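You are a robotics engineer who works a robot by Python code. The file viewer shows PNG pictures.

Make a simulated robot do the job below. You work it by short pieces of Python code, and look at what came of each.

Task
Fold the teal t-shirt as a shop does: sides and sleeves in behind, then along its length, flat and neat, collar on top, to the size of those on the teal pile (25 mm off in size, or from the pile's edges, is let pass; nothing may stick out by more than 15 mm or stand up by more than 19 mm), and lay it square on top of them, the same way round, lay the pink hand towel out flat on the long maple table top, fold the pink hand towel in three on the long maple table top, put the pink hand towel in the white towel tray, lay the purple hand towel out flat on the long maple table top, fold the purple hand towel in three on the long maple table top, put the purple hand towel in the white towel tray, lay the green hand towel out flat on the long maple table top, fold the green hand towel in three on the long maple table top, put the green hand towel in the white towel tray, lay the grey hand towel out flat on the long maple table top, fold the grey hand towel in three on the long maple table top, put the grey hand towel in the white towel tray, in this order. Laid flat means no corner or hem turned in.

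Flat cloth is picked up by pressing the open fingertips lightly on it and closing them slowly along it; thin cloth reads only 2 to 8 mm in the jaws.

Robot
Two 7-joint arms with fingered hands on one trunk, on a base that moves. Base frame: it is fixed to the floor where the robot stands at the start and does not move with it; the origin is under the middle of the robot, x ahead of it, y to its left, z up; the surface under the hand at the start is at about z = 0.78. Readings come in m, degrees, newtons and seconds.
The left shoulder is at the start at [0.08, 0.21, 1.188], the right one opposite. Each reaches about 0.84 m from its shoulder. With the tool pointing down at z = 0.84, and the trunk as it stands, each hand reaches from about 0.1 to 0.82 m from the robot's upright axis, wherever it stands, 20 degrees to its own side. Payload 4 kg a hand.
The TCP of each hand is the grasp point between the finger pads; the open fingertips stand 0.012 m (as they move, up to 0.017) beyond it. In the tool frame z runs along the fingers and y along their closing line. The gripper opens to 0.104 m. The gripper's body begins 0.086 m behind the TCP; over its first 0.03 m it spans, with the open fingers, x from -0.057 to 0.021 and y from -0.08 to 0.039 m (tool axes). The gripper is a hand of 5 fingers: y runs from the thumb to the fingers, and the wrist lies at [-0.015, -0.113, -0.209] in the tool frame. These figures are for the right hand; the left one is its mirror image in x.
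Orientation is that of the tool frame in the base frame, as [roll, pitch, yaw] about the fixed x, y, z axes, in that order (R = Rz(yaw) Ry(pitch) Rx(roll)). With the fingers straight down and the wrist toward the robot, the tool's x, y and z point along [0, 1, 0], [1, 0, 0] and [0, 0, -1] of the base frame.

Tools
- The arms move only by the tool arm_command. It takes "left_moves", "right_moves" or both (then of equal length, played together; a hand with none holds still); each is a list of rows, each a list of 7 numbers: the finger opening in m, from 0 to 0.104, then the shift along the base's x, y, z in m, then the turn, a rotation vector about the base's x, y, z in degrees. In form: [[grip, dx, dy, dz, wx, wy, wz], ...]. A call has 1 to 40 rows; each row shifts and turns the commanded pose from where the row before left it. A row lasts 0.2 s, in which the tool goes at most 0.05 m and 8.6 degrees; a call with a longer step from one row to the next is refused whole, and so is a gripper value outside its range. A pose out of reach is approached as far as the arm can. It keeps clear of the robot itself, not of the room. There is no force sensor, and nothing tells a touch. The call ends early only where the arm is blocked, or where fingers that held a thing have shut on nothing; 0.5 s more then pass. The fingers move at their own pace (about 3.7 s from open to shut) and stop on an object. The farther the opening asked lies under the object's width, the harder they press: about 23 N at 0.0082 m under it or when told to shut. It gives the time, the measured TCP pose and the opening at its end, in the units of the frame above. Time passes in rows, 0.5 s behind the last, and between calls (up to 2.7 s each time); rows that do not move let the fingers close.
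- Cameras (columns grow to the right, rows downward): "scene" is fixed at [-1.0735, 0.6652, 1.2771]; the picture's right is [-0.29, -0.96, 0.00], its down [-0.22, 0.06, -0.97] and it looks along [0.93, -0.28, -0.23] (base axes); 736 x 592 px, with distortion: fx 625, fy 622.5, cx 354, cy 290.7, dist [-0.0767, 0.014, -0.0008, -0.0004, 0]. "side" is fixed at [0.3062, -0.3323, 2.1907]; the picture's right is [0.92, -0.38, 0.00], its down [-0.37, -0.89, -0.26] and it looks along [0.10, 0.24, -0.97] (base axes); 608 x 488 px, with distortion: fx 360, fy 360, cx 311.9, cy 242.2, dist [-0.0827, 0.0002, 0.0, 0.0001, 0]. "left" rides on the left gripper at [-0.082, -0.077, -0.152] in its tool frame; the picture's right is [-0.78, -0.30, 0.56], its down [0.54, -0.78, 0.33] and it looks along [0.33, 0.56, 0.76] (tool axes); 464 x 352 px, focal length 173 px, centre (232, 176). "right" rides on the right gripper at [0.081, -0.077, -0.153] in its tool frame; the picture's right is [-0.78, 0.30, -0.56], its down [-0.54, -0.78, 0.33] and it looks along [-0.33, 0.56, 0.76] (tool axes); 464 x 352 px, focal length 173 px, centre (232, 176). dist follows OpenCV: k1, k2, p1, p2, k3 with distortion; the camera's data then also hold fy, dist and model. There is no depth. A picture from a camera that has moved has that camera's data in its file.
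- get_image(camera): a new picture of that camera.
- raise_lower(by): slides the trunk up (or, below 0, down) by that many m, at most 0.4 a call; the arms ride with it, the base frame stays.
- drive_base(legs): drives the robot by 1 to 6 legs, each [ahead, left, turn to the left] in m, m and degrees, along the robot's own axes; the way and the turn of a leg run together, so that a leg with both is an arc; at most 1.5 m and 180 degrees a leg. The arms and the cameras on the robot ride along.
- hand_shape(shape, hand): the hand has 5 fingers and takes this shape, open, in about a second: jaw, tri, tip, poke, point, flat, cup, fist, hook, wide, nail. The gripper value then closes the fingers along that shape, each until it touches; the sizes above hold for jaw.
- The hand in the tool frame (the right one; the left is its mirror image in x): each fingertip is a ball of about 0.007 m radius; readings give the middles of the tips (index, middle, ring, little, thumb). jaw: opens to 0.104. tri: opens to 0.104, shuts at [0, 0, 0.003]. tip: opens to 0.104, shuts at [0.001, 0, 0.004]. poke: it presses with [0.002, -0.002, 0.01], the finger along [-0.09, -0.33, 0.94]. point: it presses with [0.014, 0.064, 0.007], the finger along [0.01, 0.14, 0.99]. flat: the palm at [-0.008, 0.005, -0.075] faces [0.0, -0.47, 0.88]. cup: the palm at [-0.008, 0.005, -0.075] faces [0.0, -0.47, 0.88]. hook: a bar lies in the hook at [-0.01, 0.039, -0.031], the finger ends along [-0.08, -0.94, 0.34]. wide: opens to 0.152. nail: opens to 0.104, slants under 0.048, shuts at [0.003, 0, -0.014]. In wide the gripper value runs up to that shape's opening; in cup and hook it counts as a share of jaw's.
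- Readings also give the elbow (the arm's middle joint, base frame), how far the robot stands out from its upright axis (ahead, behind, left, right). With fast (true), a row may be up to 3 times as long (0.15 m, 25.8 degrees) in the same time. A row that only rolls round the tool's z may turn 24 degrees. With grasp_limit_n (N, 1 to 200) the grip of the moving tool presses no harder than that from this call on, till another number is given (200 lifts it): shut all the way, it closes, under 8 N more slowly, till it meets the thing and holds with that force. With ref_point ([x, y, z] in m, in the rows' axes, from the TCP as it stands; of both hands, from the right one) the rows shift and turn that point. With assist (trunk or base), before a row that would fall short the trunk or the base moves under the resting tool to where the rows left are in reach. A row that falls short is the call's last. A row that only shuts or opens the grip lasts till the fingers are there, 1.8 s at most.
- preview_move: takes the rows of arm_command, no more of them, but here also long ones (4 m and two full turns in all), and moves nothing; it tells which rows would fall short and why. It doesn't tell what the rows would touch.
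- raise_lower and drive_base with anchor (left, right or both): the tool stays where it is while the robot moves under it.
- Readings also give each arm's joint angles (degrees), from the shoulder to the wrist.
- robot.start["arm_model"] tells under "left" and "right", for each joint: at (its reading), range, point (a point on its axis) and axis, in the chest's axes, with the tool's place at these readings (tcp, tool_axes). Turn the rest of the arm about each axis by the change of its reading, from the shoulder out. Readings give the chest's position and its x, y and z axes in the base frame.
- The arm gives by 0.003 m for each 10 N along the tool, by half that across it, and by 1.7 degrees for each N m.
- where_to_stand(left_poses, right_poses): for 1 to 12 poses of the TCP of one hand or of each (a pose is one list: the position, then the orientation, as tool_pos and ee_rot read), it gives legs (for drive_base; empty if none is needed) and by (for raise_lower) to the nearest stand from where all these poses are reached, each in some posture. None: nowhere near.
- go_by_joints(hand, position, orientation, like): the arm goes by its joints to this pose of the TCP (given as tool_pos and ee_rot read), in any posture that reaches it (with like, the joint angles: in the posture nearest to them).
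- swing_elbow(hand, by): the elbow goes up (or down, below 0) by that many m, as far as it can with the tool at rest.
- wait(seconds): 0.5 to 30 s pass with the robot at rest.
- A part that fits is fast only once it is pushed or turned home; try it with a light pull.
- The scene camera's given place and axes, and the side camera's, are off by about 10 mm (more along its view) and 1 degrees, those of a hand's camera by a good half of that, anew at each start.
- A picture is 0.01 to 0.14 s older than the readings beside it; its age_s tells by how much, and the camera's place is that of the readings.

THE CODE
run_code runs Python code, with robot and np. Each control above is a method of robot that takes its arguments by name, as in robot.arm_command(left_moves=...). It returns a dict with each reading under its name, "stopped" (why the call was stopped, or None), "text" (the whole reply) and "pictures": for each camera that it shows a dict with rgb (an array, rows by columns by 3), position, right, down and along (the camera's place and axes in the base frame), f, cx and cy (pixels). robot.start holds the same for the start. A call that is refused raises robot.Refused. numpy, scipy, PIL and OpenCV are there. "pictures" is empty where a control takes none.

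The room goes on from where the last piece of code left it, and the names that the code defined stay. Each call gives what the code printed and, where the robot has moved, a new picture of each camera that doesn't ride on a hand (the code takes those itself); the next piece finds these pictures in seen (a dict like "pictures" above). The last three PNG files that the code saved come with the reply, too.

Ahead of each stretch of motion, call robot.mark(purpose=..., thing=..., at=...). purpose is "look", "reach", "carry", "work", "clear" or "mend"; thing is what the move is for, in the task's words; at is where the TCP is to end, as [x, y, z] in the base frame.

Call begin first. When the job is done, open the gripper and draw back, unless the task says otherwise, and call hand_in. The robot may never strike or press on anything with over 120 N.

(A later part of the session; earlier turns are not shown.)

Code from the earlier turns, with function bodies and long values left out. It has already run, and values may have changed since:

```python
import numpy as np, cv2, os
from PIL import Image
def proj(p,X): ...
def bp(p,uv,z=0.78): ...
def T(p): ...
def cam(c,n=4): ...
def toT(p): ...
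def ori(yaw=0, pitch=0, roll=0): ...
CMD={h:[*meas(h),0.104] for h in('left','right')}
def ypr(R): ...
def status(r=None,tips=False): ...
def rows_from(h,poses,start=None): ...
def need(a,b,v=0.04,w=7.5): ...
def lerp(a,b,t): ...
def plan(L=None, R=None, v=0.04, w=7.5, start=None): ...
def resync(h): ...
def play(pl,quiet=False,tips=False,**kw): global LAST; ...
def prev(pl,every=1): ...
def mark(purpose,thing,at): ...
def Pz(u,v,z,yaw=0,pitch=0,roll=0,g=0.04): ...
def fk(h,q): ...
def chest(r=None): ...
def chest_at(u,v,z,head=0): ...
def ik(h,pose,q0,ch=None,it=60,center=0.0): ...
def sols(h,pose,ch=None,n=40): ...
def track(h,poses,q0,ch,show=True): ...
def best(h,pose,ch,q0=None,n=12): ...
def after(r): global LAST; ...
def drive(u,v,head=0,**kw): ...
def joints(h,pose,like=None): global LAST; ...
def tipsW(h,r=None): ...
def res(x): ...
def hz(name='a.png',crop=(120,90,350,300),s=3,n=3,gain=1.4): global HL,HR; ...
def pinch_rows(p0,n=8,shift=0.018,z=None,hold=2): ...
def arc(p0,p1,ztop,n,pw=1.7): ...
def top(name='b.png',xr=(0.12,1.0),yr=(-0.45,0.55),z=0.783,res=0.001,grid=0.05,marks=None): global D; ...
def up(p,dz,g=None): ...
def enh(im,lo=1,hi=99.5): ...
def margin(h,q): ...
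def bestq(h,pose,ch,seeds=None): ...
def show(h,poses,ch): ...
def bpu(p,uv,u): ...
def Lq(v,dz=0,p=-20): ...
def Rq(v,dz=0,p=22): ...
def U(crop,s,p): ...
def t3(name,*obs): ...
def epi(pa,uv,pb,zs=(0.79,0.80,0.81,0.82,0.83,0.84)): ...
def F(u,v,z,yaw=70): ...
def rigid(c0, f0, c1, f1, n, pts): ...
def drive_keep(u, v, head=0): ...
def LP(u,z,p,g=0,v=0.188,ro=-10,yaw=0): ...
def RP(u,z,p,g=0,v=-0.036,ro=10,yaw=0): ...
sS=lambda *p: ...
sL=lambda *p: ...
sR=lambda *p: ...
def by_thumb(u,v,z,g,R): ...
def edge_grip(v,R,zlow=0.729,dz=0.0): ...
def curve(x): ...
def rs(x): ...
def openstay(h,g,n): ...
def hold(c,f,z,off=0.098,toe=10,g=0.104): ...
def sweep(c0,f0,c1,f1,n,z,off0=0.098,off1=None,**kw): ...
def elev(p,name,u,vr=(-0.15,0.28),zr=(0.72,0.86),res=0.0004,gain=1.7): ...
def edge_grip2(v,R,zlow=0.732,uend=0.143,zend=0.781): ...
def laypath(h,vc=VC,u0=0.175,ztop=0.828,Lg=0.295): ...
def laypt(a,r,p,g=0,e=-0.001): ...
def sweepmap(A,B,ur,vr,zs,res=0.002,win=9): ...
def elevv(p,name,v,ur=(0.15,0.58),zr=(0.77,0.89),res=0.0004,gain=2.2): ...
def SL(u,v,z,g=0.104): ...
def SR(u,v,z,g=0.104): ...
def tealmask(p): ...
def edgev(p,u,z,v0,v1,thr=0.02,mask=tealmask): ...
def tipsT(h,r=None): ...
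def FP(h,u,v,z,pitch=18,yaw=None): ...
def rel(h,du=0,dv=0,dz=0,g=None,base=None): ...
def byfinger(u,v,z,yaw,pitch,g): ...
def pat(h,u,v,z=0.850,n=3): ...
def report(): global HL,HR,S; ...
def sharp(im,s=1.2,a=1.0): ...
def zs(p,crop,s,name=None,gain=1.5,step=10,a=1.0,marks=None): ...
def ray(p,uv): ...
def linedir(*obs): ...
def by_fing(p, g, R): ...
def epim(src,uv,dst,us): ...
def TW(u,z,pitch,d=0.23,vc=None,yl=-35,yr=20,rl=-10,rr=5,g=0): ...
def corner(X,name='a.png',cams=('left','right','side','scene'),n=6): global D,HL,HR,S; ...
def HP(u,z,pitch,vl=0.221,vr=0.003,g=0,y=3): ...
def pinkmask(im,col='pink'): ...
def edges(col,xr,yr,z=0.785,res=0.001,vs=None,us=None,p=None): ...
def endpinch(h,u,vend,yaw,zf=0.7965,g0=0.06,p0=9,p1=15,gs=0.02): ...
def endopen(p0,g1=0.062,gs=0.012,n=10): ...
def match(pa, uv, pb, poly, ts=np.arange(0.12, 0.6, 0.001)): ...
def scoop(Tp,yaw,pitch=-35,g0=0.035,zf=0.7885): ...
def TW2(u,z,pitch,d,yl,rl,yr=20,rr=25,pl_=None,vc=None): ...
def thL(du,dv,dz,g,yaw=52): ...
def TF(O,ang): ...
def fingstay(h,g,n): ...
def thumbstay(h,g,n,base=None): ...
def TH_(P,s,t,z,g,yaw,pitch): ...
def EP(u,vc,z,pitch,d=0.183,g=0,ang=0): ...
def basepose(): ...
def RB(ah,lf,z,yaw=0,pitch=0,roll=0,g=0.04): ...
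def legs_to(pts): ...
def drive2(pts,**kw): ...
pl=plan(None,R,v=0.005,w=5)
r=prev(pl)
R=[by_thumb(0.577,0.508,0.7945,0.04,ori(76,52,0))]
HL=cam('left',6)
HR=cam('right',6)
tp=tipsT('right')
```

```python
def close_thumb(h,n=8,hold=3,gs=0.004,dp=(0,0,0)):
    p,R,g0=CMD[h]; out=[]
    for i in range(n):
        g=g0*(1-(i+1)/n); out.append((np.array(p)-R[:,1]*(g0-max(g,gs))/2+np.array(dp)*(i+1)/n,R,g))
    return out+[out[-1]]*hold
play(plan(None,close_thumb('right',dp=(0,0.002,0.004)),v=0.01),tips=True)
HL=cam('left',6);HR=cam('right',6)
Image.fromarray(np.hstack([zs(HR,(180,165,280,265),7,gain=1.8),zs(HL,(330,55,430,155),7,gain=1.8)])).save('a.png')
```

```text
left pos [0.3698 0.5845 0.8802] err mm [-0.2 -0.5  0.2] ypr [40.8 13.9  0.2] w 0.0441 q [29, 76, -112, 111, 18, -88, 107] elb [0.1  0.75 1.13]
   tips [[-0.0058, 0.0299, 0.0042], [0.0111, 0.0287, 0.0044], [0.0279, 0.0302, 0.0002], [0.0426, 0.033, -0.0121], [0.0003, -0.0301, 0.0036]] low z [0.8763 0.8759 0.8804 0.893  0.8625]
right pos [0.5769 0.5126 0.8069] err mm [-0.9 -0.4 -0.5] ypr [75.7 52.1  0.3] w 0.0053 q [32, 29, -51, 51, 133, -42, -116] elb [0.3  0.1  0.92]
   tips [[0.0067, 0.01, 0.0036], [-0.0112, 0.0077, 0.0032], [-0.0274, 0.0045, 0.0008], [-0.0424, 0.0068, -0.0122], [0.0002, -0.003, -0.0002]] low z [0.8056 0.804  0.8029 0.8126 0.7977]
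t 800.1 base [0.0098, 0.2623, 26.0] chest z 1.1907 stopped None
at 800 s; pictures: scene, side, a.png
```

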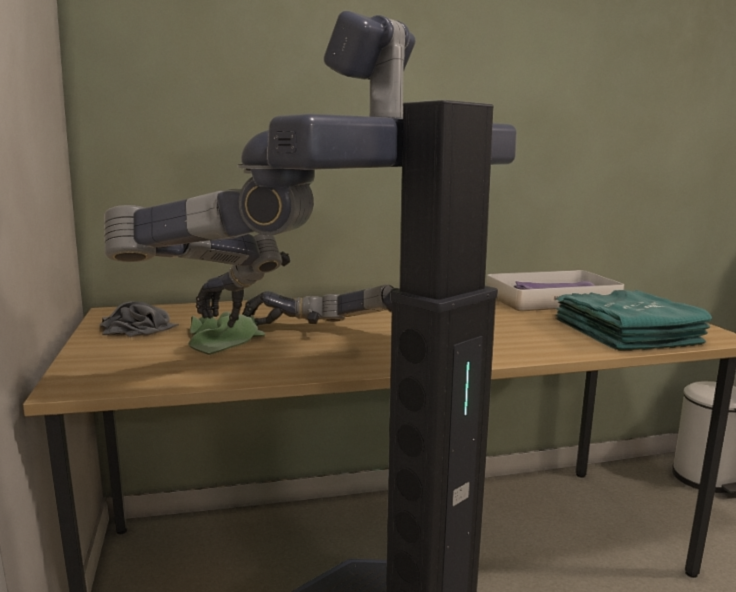

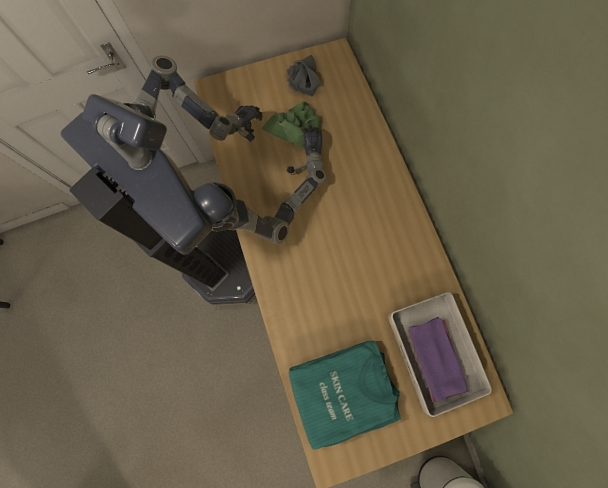

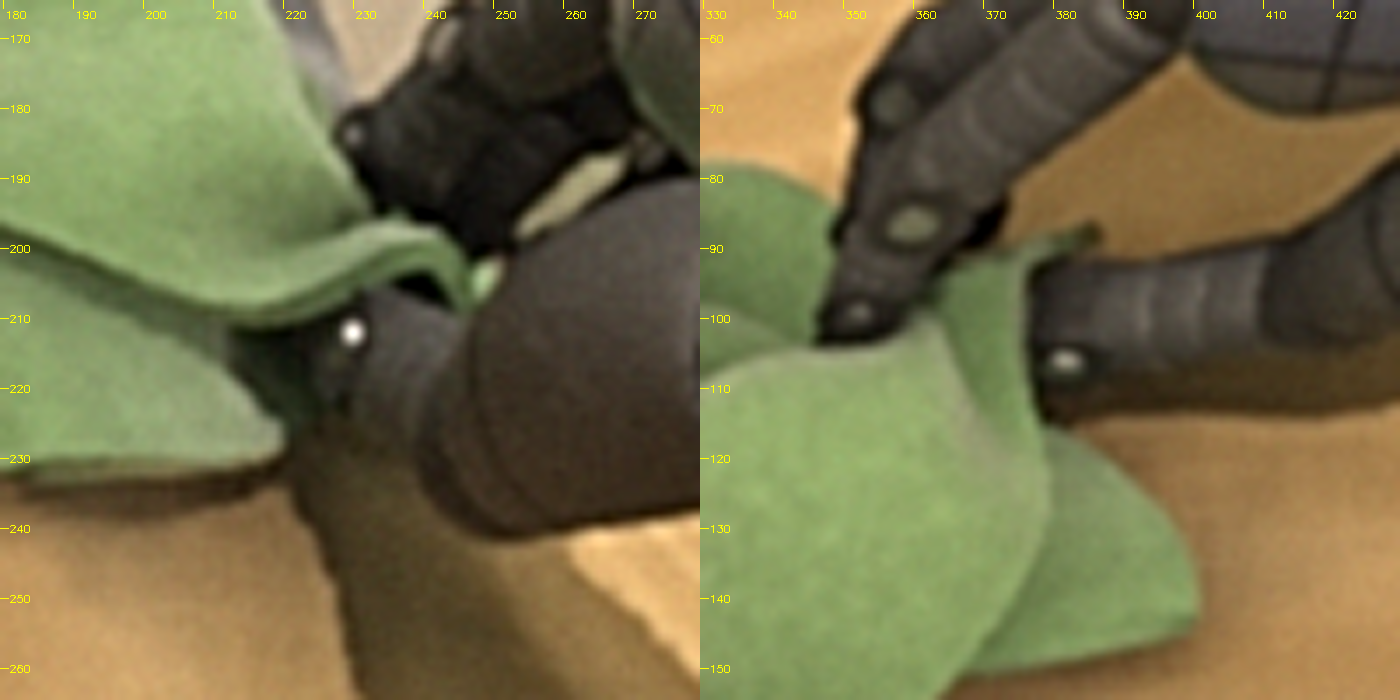

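```python
mark('work','green hand towel',(0.565,0.485,0.94))
R=[Pz(0.575,0.503,0.84,yaw=74,pitch=46,g=0),Pz(0.565,0.485,0.935,yaw=62,pitch=30,g=0)]
pl=plan(None,R,v=[0.01,0.018]); r=prev(pl)
if 'every row' in r['text']:
    play(pl,tips=True)
    HL=cam('left',6);HR=cam('right',6);S=cam('scene',6)
    Image.fromarray(np.hstack([zs(HL,(200,20,440,260),3,gain=1.6),zs(HR,(50,110,290,350),3,gain=1.6)])).save('a.png')
    Image.fromarray(zs(S,(170,260,300,365),8,gain=1.6)).save('c.png')
```

```text
10 rows, every 1 : every row is in reach
right fingertips at the last pose, as now bent (base frame): [[0.593, 0.461, 0.936], [0.607, 0.449, 0.936], [0.62, 0.437, 0.936], [0.63, 0.425, 0.948], [0.592, 0.446, 0.933]]
left pos [0.3697 0.5845 0.8802] err mm [-0.3 -0.5  0.2] ypr [40.8 13.9  0.2] w 0.0441 q [29, 76, -112, 111, 18, -88, 107] elb [0.1  0.75 1.12]
   tips [[-0.0058, 0.0299, 0.0042], [0.0111, 0.0287, 0.0044], [0.0279, 0.0302, 0.0002], [0.0426, 0.033, -0.0121], [0.0003, -0.0301, 0.0036]] low z [0.8763 0.8759 0.8804 0.893  0.8625]
right pos [0.5646 0.4842 0.9347] err mm [-0.4 -0.8 -0.3] ypr [62.1 29.9  0.1] w 0.0032 q [38, 99, -129, 94, 147, 22, -39] elb [0.46 0.07 1.25]
   tips [[0.0067, 0.01, 0.0036], [-0.0112, 0.0077, 0.0032], [-0.0283, 0.0039, 0.0011], [-0.0434, 0.0062, -0.0126], [-0.0001, -0.003, 0.0007]] low z [0.9296 0.9287 0.9286 0.9416 0.9256]
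t 802.8 base [0.0098, 0.2623, 26.0] chest z 1.1897 stopped None
at 803 s; pictures: scene, side, a.png, c.png
```

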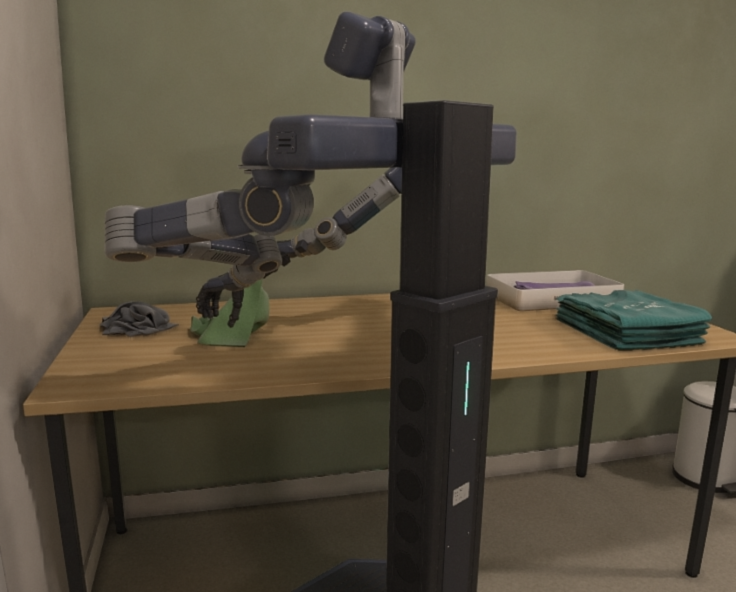

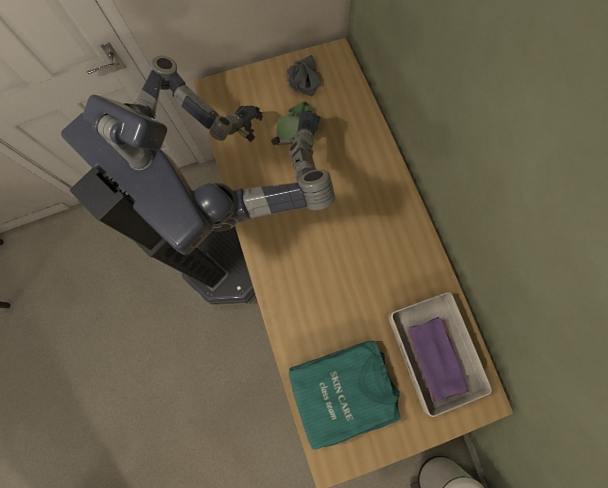

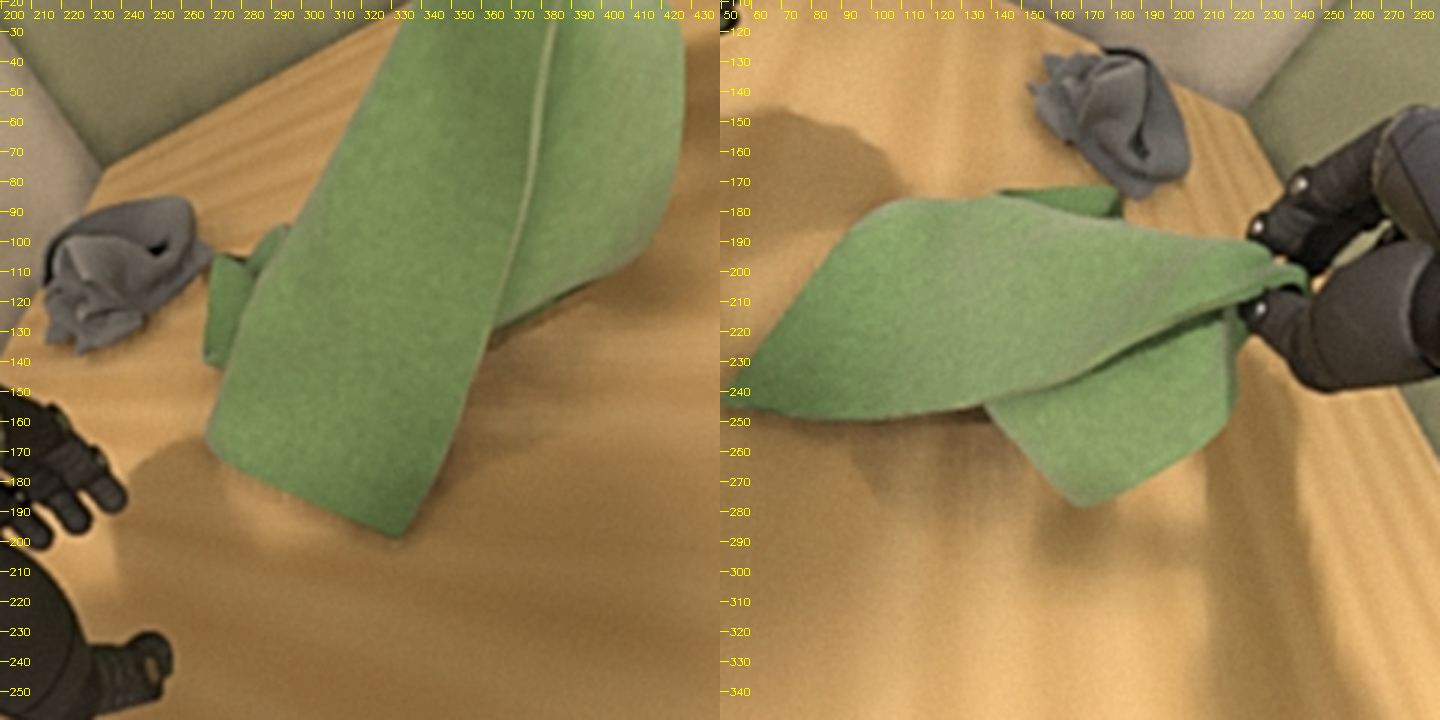

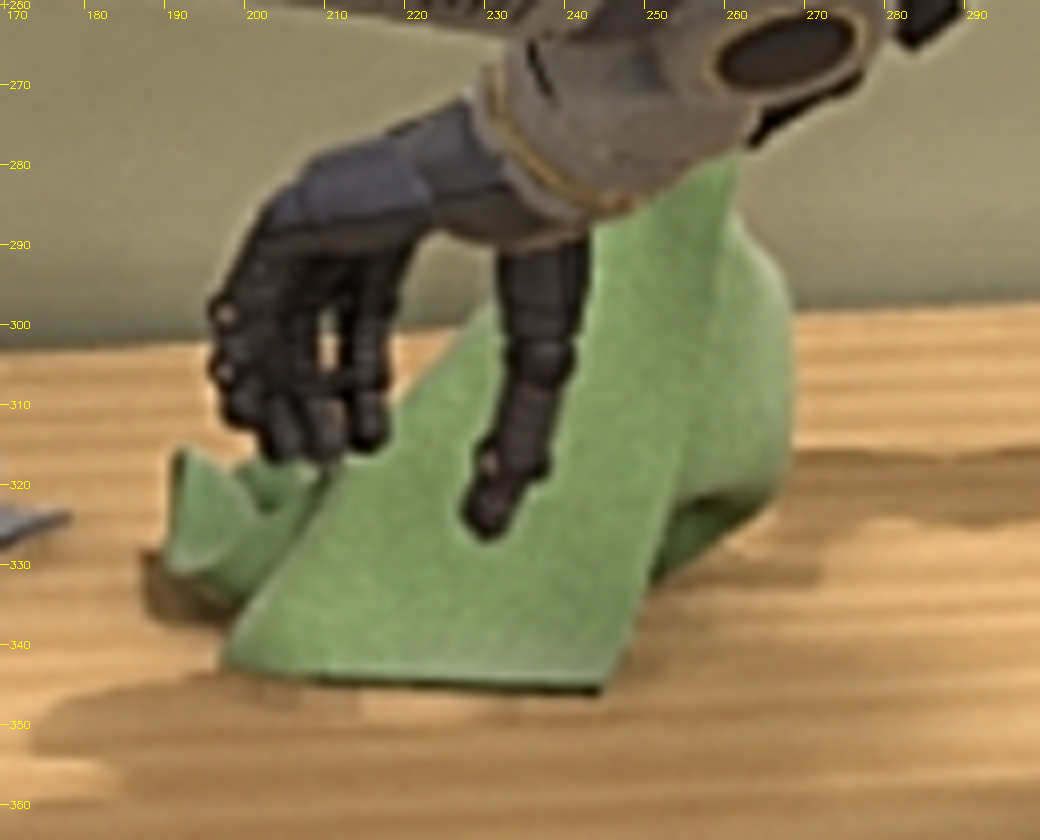

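```python
HL=cam('left',8);HR=cam('right',8)
A=T(bp(HL,(333,199),0.781))[0]; print('A',A.round(3), proj(toT(HR),A).round(1)); t3('A S',(HL,(333,199)),(S,(244.5,346)))
poly=[(40,243),(55,246),(70,248.5),(90,250),(110,248.5),(137,244.5),(160,238),(180,228),(200,218),(225,206)]
for uv in[(339,187),(345,175),(350,163),(355,150),(360,137),(364,127),(371,103),(377,75)]:
    X,e=match(HL,uv,HR,poly,ts=np.arange(0.15,0.45,0.0005)); print(uv,np.round(X,3),e)
print(T(bp(HL,(269,168),0.781))[0].round(3),T(bp(HL,(300,185),0.781))[0].round(3))
Image.fromarray(np.hstack([zs(HL,(290,110,390,210),7,gain=1.6),zs(HR,(25,190,145,290),7,gain=1.6)])).save('a.png')
```

```text
A [0.437 0.531 0.781] [[ 46.7 244.1]]
A S [0.438 0.531 0.778] [[0.0, 0.0], [-0.0, -0.0]]
(339, 187) [0.462 0.531 0.767] 0.06
(345, 175) [0.478 0.525 0.773] 0.09
(350, 163) [0.488 0.519 0.787] 0.1
(355, 150) [0.498 0.512 0.801] 0.14
(360, 137) [0.506 0.506 0.816] 0.09
(364, 127) [0.511 0.502 0.827] 0.07
(371, 103) [0.519 0.494 0.851] 0.1
(377, 75) [0.525 0.487 0.878] 0.2
[0.483 0.647 0.781] [0.453 0.579 0.781]
at 803 s; pictures: a.png
```

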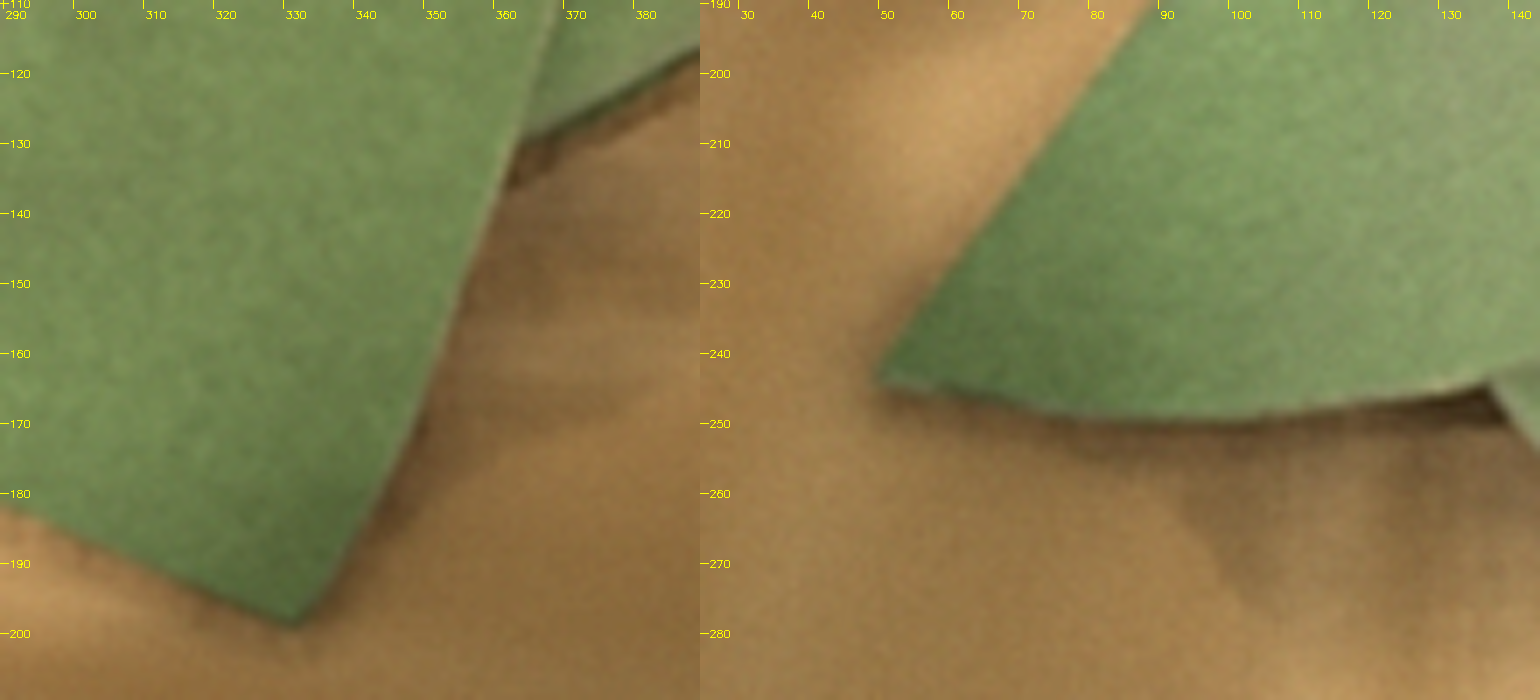

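```python
S=cam('scene',10)
Image.fromarray(zs(S,(232,300,276,352),18,gain=1.6,step=5)).save('c.png')
polyS=[(244.8,345.5),(247,341),(249,336),(250.7,330.5),(253,322),(255,313),(258,298),(261,280)]
for uv in[(55,245),(60,246),(70,248.2),(80,249.5),(90,250),(100,249.7),(110,248.5),(137,244.5),(160,238)]:
    X,e=match(HR,uv,S,polyS,ts=np.arange(0.12,0.45,0.0005)); print(uv,np.round(X,3),e,proj(toT(HL),X).round(1))
```

```text
(55, 245) [0.443 0.524 0.79 ] 0.01 [[337.8 192.1]]
(60, 246) [0.448 0.528 0.781] 0.01 [[337.1 191.7]]
(70, 248.2) [0.458 0.529 0.773] 0.32 [[339.2 187.7]]
(80, 249.5) [0.468 0.529 0.769] 0.37 [[341.6 182.4]]
(90, 250) [0.479 0.529 0.767] 0.07 [[343.5 176.7]]
(100, 249.7) [0.485 0.519 0.786] 0.03 [[349.9 165.7]]
(110, 248.5) [0.491 0.513 0.799] 0.01 [[354.2 155.6]]
(137, 244.5) [0.511 0.502 0.826] 0.02 [[363.8 127.3]]
(160, 238) [0.524 0.494 0.855] 0.03 [[371.6  97.2]]
at 803 s; pictures: c.png
```

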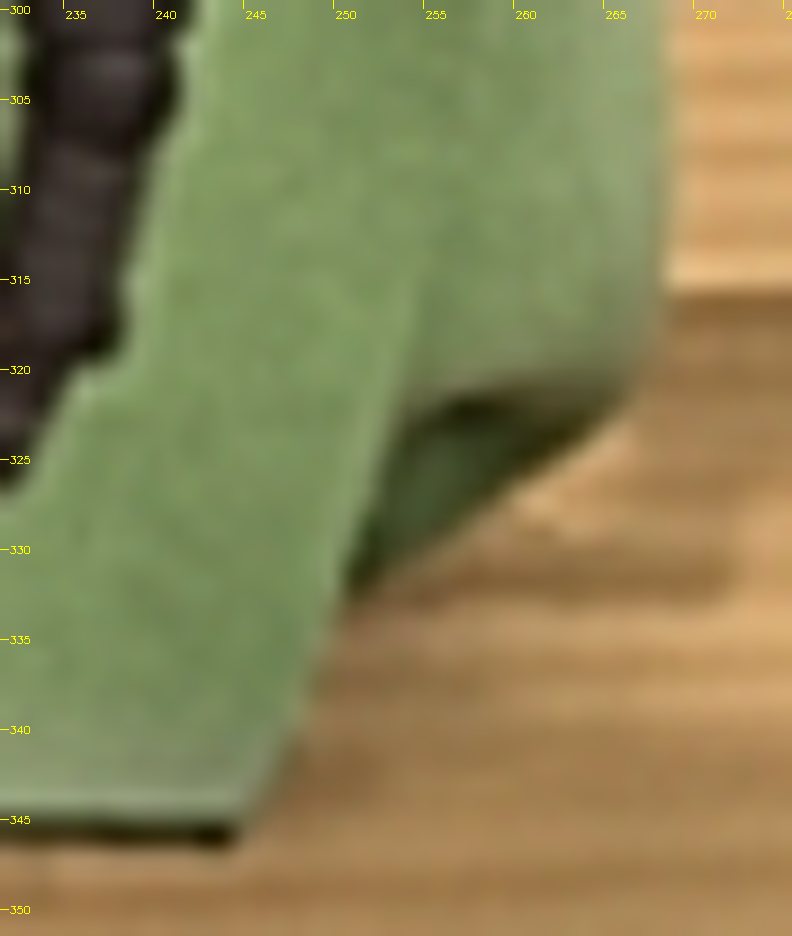

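```python
R=[Pz(0.595,0.375,0.925,yaw=46,pitch=28,g=0)]
L=[Pz(0.41,0.50,0.86,yaw=44,pitch=26,g=0.04)]
pl=plan(L,R,v=0.015); r=prev(pl)
if 'every row' in r['text']:
    play(pl)
    HL=cam('left',6);HR=cam('right',6);S=cam('scene',6)
    Image.fromarray(np.hstack([zs(HL,(180,20,420,260),3,gain=1.6),zs(HR,(20,60,260,300),3,gain=1.6)])).save('a.png')
    Image.fromarray(zs(S,(190,260,330,365),8,gain=1.6)).save('c.png')
    top('b.png',xr=(0.3,0.8),yr=(0.25,0.8),res=0.0007)
```

```text
8 rows, every 1 : every row is in reach
left fingertips at the last pose, as now bent (base frame): [[0.466, 0.486, 0.87], [0.455, 0.499, 0.87], [0.443, 0.512, 0.874], [0.431, 0.52, 0.885], [0.421, 0.456, 0.844]]
right fingertips at the last pose, as now bent (base frame): [[0.619, 0.349, 0.925], [0.631, 0.334, 0.926], [0.639, 0.318, 0.926], [0.645, 0.305, 0.938], [0.615, 0.335, 0.922]]
left pos [0.4098 0.5001 0.8602] err mm [-0.2  0.1  0.2] ypr [44.  26.  -0.1] w 0.0399 q [4, 68, -112, 97, 8, -104, 118] elb [0.19 0.66 1.08]
right pos [0.5949 0.3736 0.9242] err mm [-0.1 -1.4 -0.8] ypr [45.9 28.1 -0. ] w 0.0024 q [52, 101, -131, 104, 159, 31, -49] elb [ 0.43 -0.    1.26]
t 805.2 base [0.0098, 0.2623, 26.0] chest z 1.1881 stopped None
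at 805 s; pictures: scene, side, a.png, c.png, b.png
```

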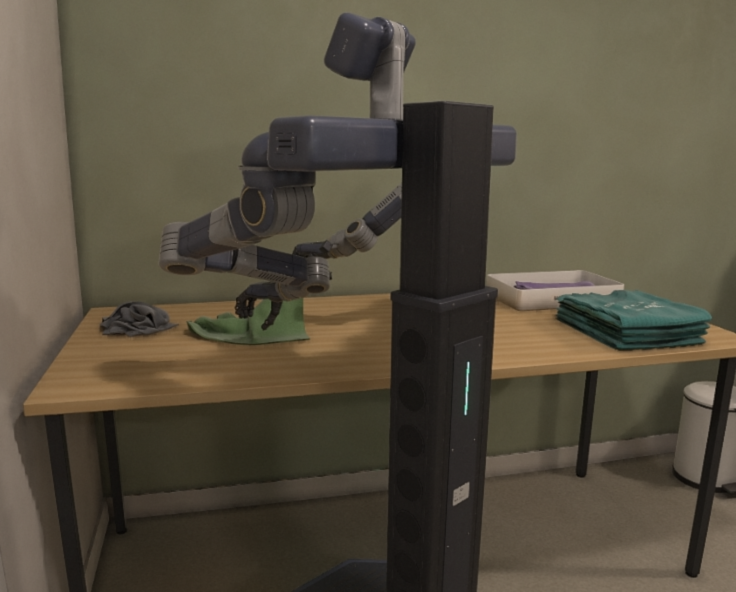

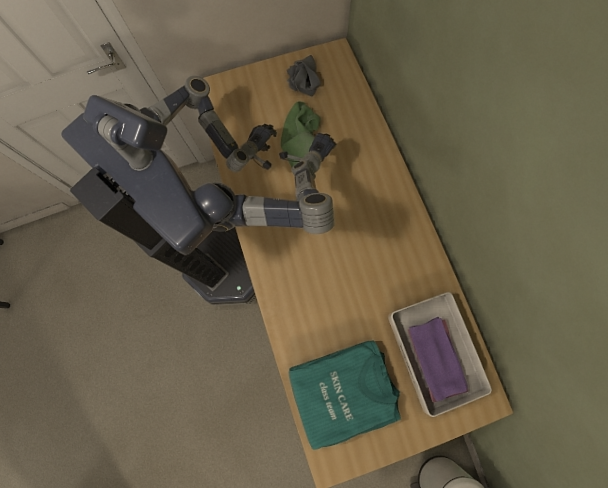

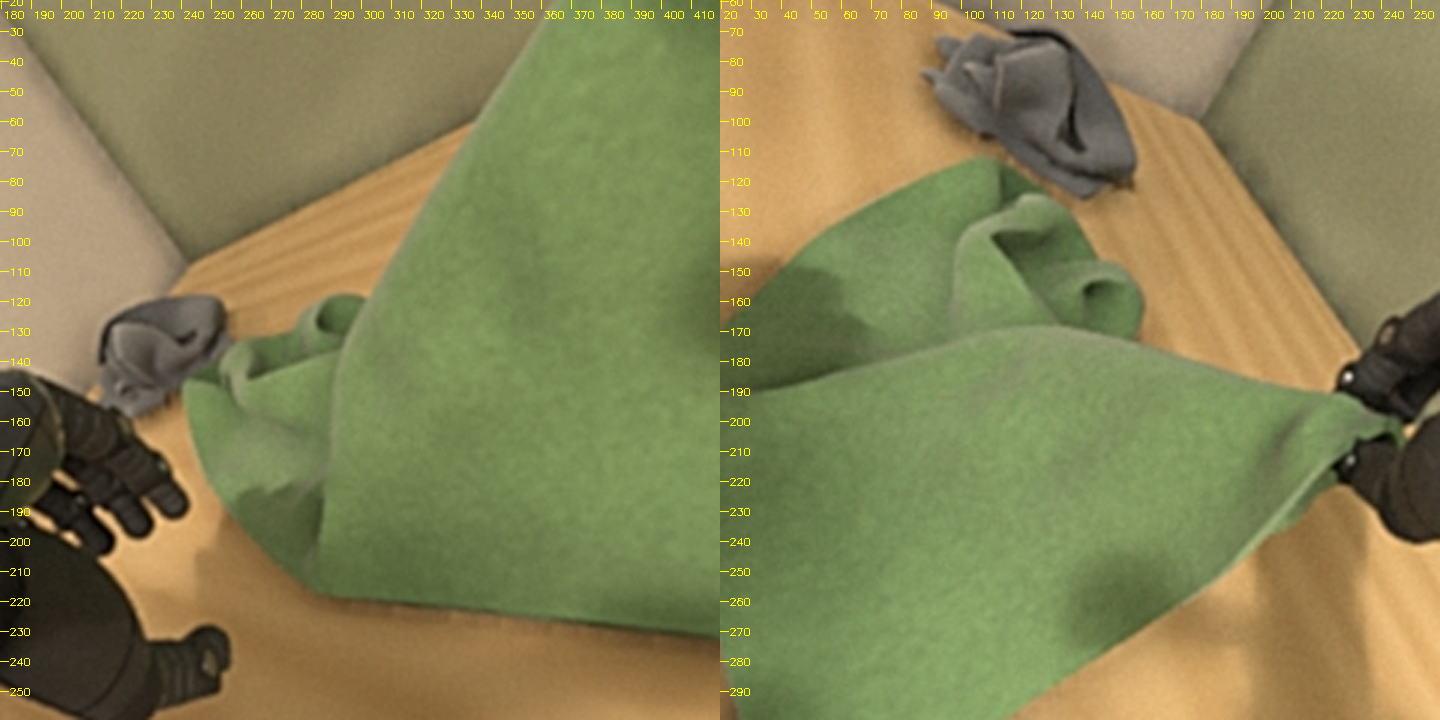

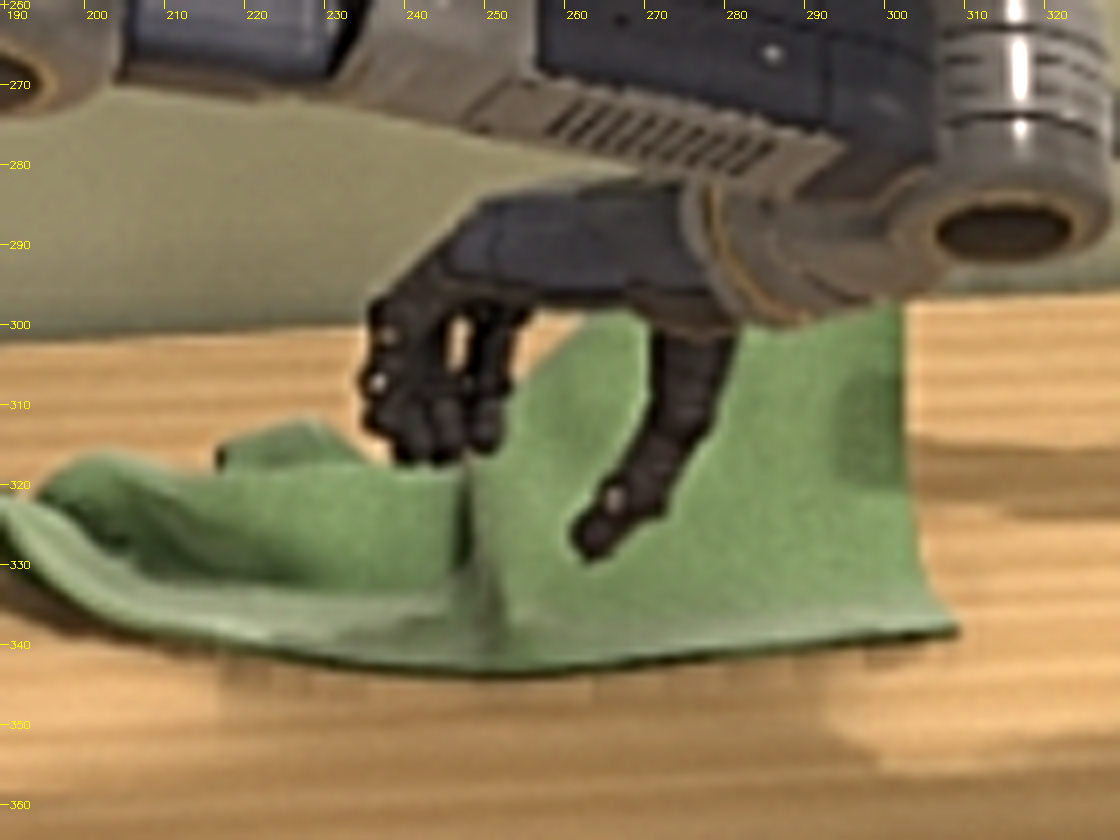

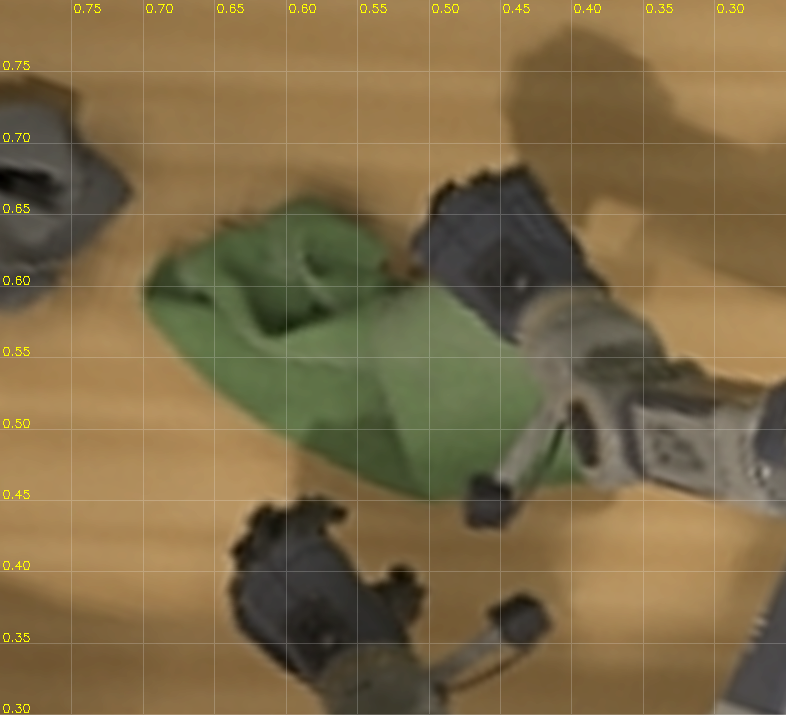

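```python
print(T(bp(S,(309.5,338.5),0.782)).round(3))
am=robot.start['arm_model']['right']; print([j['range'] for j in am['joints']] if 'joints' in am else am)
R=[Pz(0.645,0.365,0.895,yaw=60,pitch=26,g=0),Pz(0.695,0.355,0.835,yaw=74,pitch=24,g=0)]
L=[Pz(0.42,0.455,0.86,yaw=40,pitch=16,g=0.045),Pz(0.445,0.40,0.85,yaw=38,pitch=6,g=0.045)]
pl=plan(L,R,v=0.018); r=prev(pl)
if 'every row' in r['text']:
    play(pl)
    HL=cam('left',6);HR=cam('right',6);S=cam('scene',6)
    Image.fromarray(np.hstack([zs(HL,(180,60,420,300),3,gain=1.6),zs(HR,(20,60,260,300),3,gain=1.6)])).save('a.png')
    top('b.png',xr=(0.3,0.8),yr=(0.2,0.8),res=0.0007)
```

```text
[[0.456 0.361 0.782]]
{'at': [-63.59, 73.88, 38.36, 81.03, -59.35, -97.45, 3.07], 'range': [[-107.0, 107.0], [-66.0, 124.0], [-147.0, 147.0], [2.0, 147.0], [-164.0, 164.0], [-115.0, 115.0], [-172.0, 172.0]], 'point': [[0.0777, -0.2125, 0.0698], [0.0778, -0.2123, -0.0002], [0.1163, -0.1348, -0.0249], [0.1931, 0.0476, -0.0978], [0.2549, 0.0354, -0.0226], [0.3997, 0.0462, 0.1206], [0.442, 0.0463, 0.0649]], 'axis': [[0.0019, 0.0019, -1.0], [0.8956, -0.4448, 0.0008], [0.4278, 0.8609, -0.2753], [0.6268, -0.502, -0.5959], [0.71, 0.0528, 0.7022], [0.0433, -0.9986, 0.0314], [0.6048, 0.0012, -0.7963]], 'slides': [False, False, False, False, False, False, False], 'tcp': [0.514, 0.0615, -0.0882], 'tool_axes': [[-0.0006, 1.0, 0.001], [1.0, 0.0006, 0.0038], [0.0038, 0.001, -1.0]]}
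9 rows, every 1 : every row is in reach
left fingertips at the last pose, as now bent (base frame): [[0.495, 0.381, 0.849], [0.487, 0.396, 0.849], [0.476, 0.409, 0.853], [0.469, 0.422, 0.865], [0.447, 0.355, 0.844]]
right fingertips at the last pose, as now bent (base frame): [[0.711, 0.322, 0.835], [0.729, 0.314, 0.835], [0.743, 0.304, 0.835], [0.755, 0.295, 0.848], [0.715, 0.308, 0.832]]
left pos [0.4461 0.3995 0.8503] err mm [ 1.1 -0.5  0.3] ypr [38.   6.   0.1] w 0.0434 q [-9, 68, -95, 83, 27, -93, 104] elb [0.22 0.6  1.08]
right pos [0.6954 0.3536 0.8336] err mm [ 0.4 -1.4 -1.4] ypr [73.6 24.1  0.1] w 0.0024 q [51, 64, -89, 49, 133, -42, -82] elb [0.41 0.01 1.06]
t 808.0 base [0.0098, 0.2623, 26.0] chest z 1.1899 stopped None
at 808 s; pictures: scene, side, a.png, b.png
```

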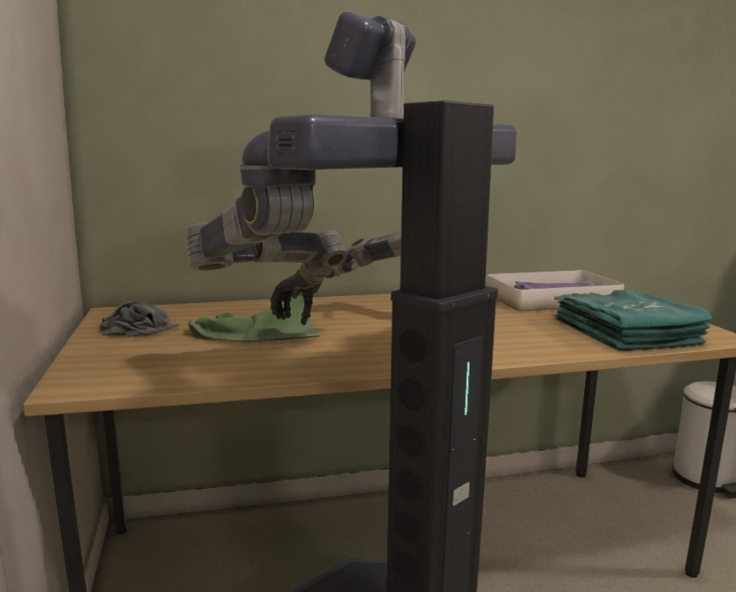

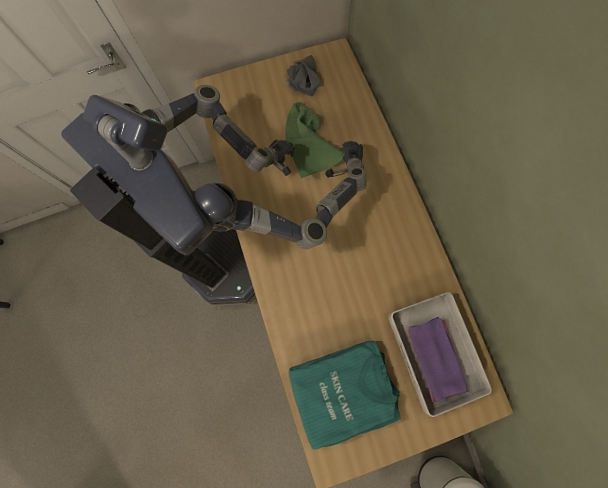

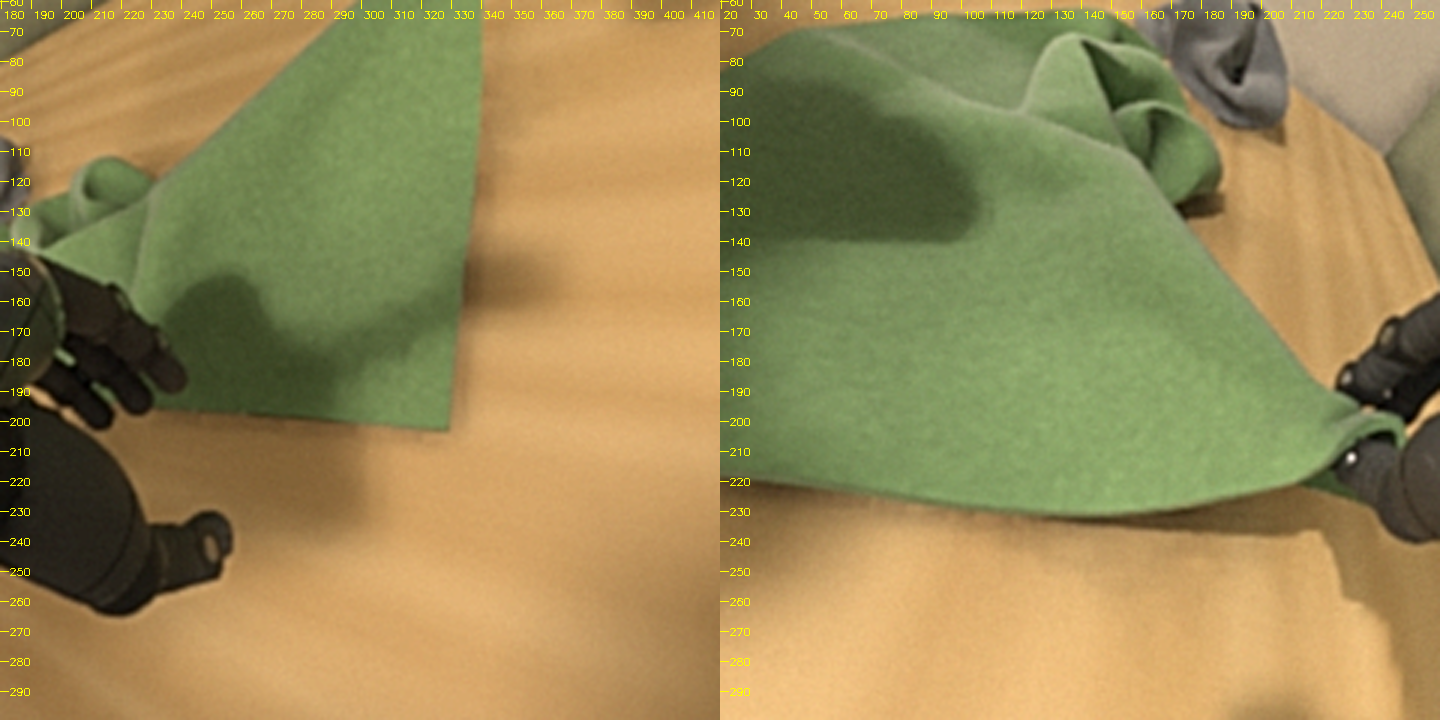

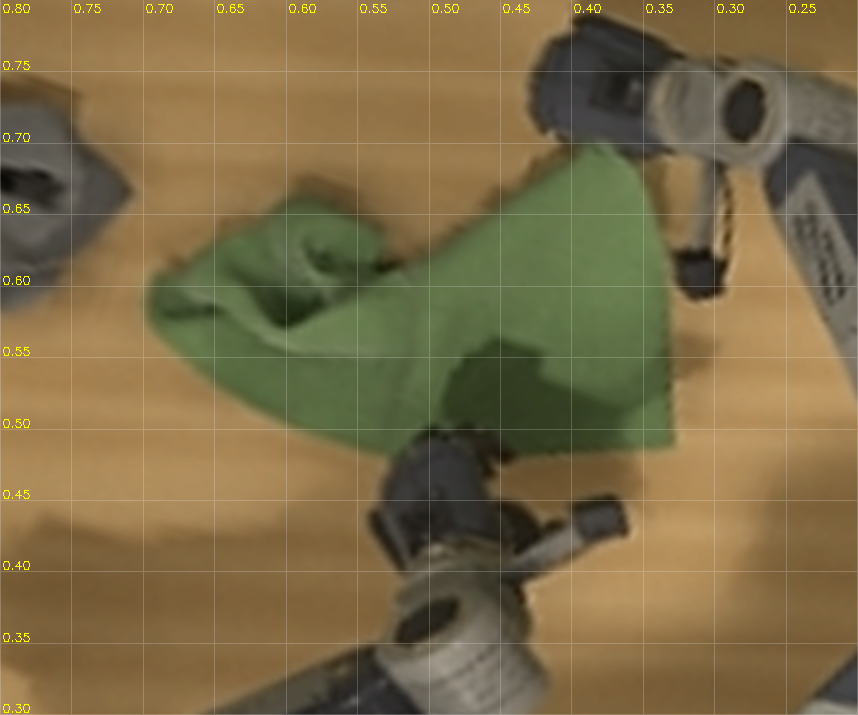

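```python
A=T(bp(HL,(329.5,203),0.781))[0]; print(A.round(4), toT(HR)['position'])
mark('reach','green hand towel',(0.514,0.355,0.7925))
dg=np.array([np.cos(np.radians(46)),np.sin(np.radians(46))]); c=A[:2]+dg*0.0385
PL=Pz(c[0],c[1],0.7922,yaw=44,pitch=3,g=0.045)
L=[Pz(c[0]-0.012,c[1]+0.004,0.825,yaw=43,pitch=3,g=0.045),Pz(c[0],c[1],0.805,yaw=44,pitch=3,g=0.045)]
pl=plan(L,None,v=[0.02,0.01]); r=prev(plan(L+[PL]+pinch_rows(PL,n=9,shift=0.004),None,v=0.02))
if 'every row' in r['text']:
    play(pl,tips=True)
    HL=cam('left',6); Image.fromarray(zs(HL,(190,150,320,280),6,gain=1.8)).save('a.png')
    print(tipsT('left').round(4))
```

```text
[0.4853 0.3311 0.781 ] [0.57913869 0.24632271 0.94500074]
18 rows, every 1 : every row is in reach
left fingertips at the last pose, as now bent (base frame): [[0.562, 0.342, 0.79], [0.551, 0.355, 0.79], [0.541, 0.369, 0.794], [0.533, 0.38, 0.806], [0.514, 0.309, 0.788]]
left pos [0.5125 0.3589 0.8057] err mm [0.4 0.1 0.7] ypr [43.9  3.   0.2] w 0.0434 q [-27, 67, -89, 51, 30, -83, 102] elb [0.24 0.52 1.07]
   tips [[-0.0058, 0.0296, 0.0037], [0.0103, 0.0287, 0.0048], [0.0277, 0.0301, 0.0005], [0.0413, 0.0326, -0.0123], [0.0001, -0.0308, 0.0032]] low z [0.7965 0.7954 0.7999 0.8128 0.7939]
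right pos [0.6953 0.3536 0.8337] err mm [ 0.3 -1.4 -1.3] ypr [73.6 24.1  0.1] w 0.0024 q [51, 64, -89, 49, 133, -42, -82] elb [0.41 0.01 1.06]
   tips [[0.0085, 0.0089, 0.0037], [-0.0112, 0.0077, 0.0032], [-0.0283, 0.0039, 0.0011], [-0.0421, 0.0051, -0.0119], [-0.0001, -0.003, 0.0007]] low z [0.827  0.8269 0.8272 0.8396 0.8248]
t 810.0 base [0.0098, 0.2623, 26.0] chest z 1.1906 stopped None
[[0.5379 0.3753 0.8035]
 [0.5261 0.3864 0.8024]
 [0.5149 0.3997 0.8069]
 [0.5068 0.4107 0.8198]
 [0.4903 0.3377 0.8009]]
at 810 s; pictures: scene, side, a.png
```

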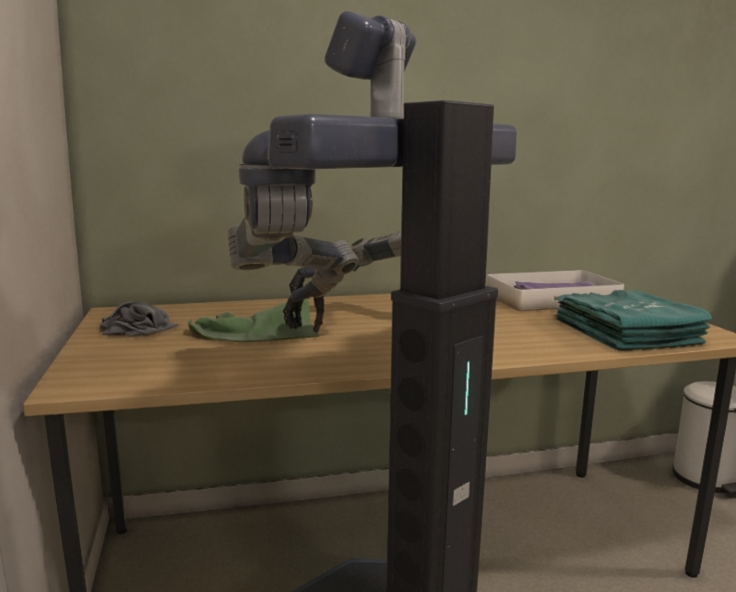

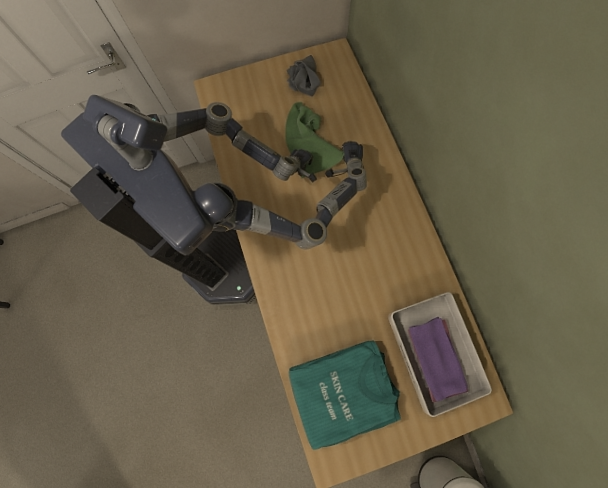

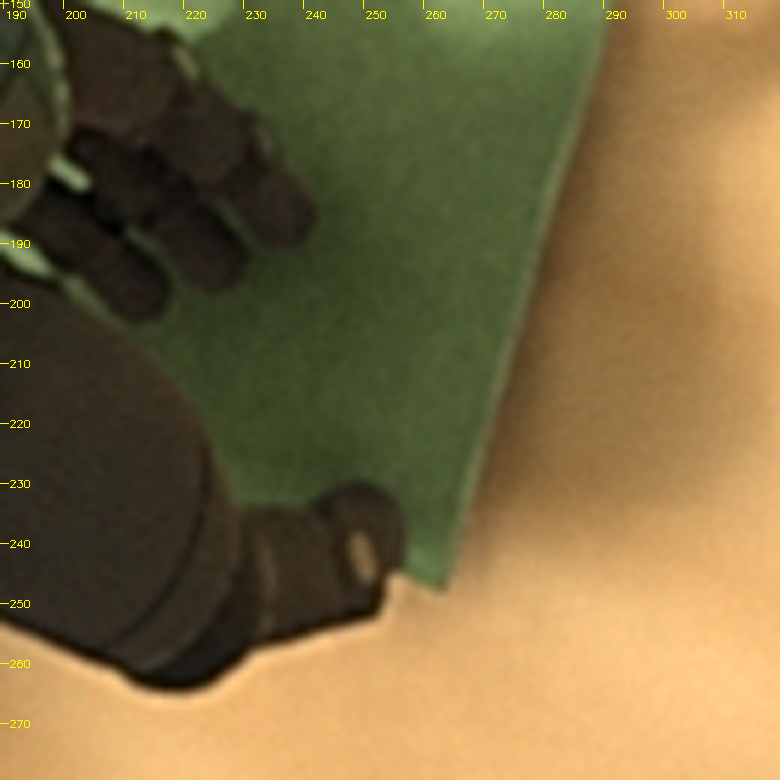

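```python
A=T(bp(HL,(263.7,248),0.781))[0]; print(A.round(4))
c=A[:2]+dg*0.041; print(c)
PL=Pz(c[0],c[1],0.7918,yaw=44,pitch=3,g=0.045)
play(plan([PL]+pinch_rows(PL,n=9,shift=0.006,hold=3),None,v=0.007),tips=True)
HL=cam('left',6); Image.fromarray(zs(HL,(190,150,320,280),6,gain=1.8)).save('a.png')
```

```text
[0.4861 0.3299 0.781 ]
[0.51459372 0.35939024]
left pos [0.52   0.3634 0.7942] err mm [ 1.1 -0.2  2.4] ypr [43.9  3.1  0.2] w 0.0 q [-28, 66, -88, 47, 30, -80, 101] elb [0.23 0.52 1.07]
   tips [[-0.0065, 0.0035, 0.0044], [0.008, -0.0008, 0.0036], [0.0277, -0.0004, 0.0004], [0.0432, 0.0023, -0.0124], [0.0004, -0.0003, 0.0039]] low z [0.783  0.7836 0.7869 0.7999 0.7833]
right pos [0.6951 0.3535 0.8339] err mm [ 0.1 -1.5 -1.1] ypr [73.6 24.1  0.1] w 0.0024 q [51, 64, -89, 49, 133, -42, -82] elb [0.41 0.01 1.06]
   tips [[0.0085, 0.0089, 0.0037], [-0.0112, 0.0077, 0.0032], [-0.0283, 0.0039, 0.0011], [-0.0421, 0.0051, -0.0119], [-0.0001, -0.003, 0.0007]] low z [0.8272 0.8271 0.8274 0.8398 0.825 ]
t 814.7 base [0.0098, 0.2623, 26.0] chest z 1.1906 stopped None
at 815 s; pictures: scene, side, a.png
```

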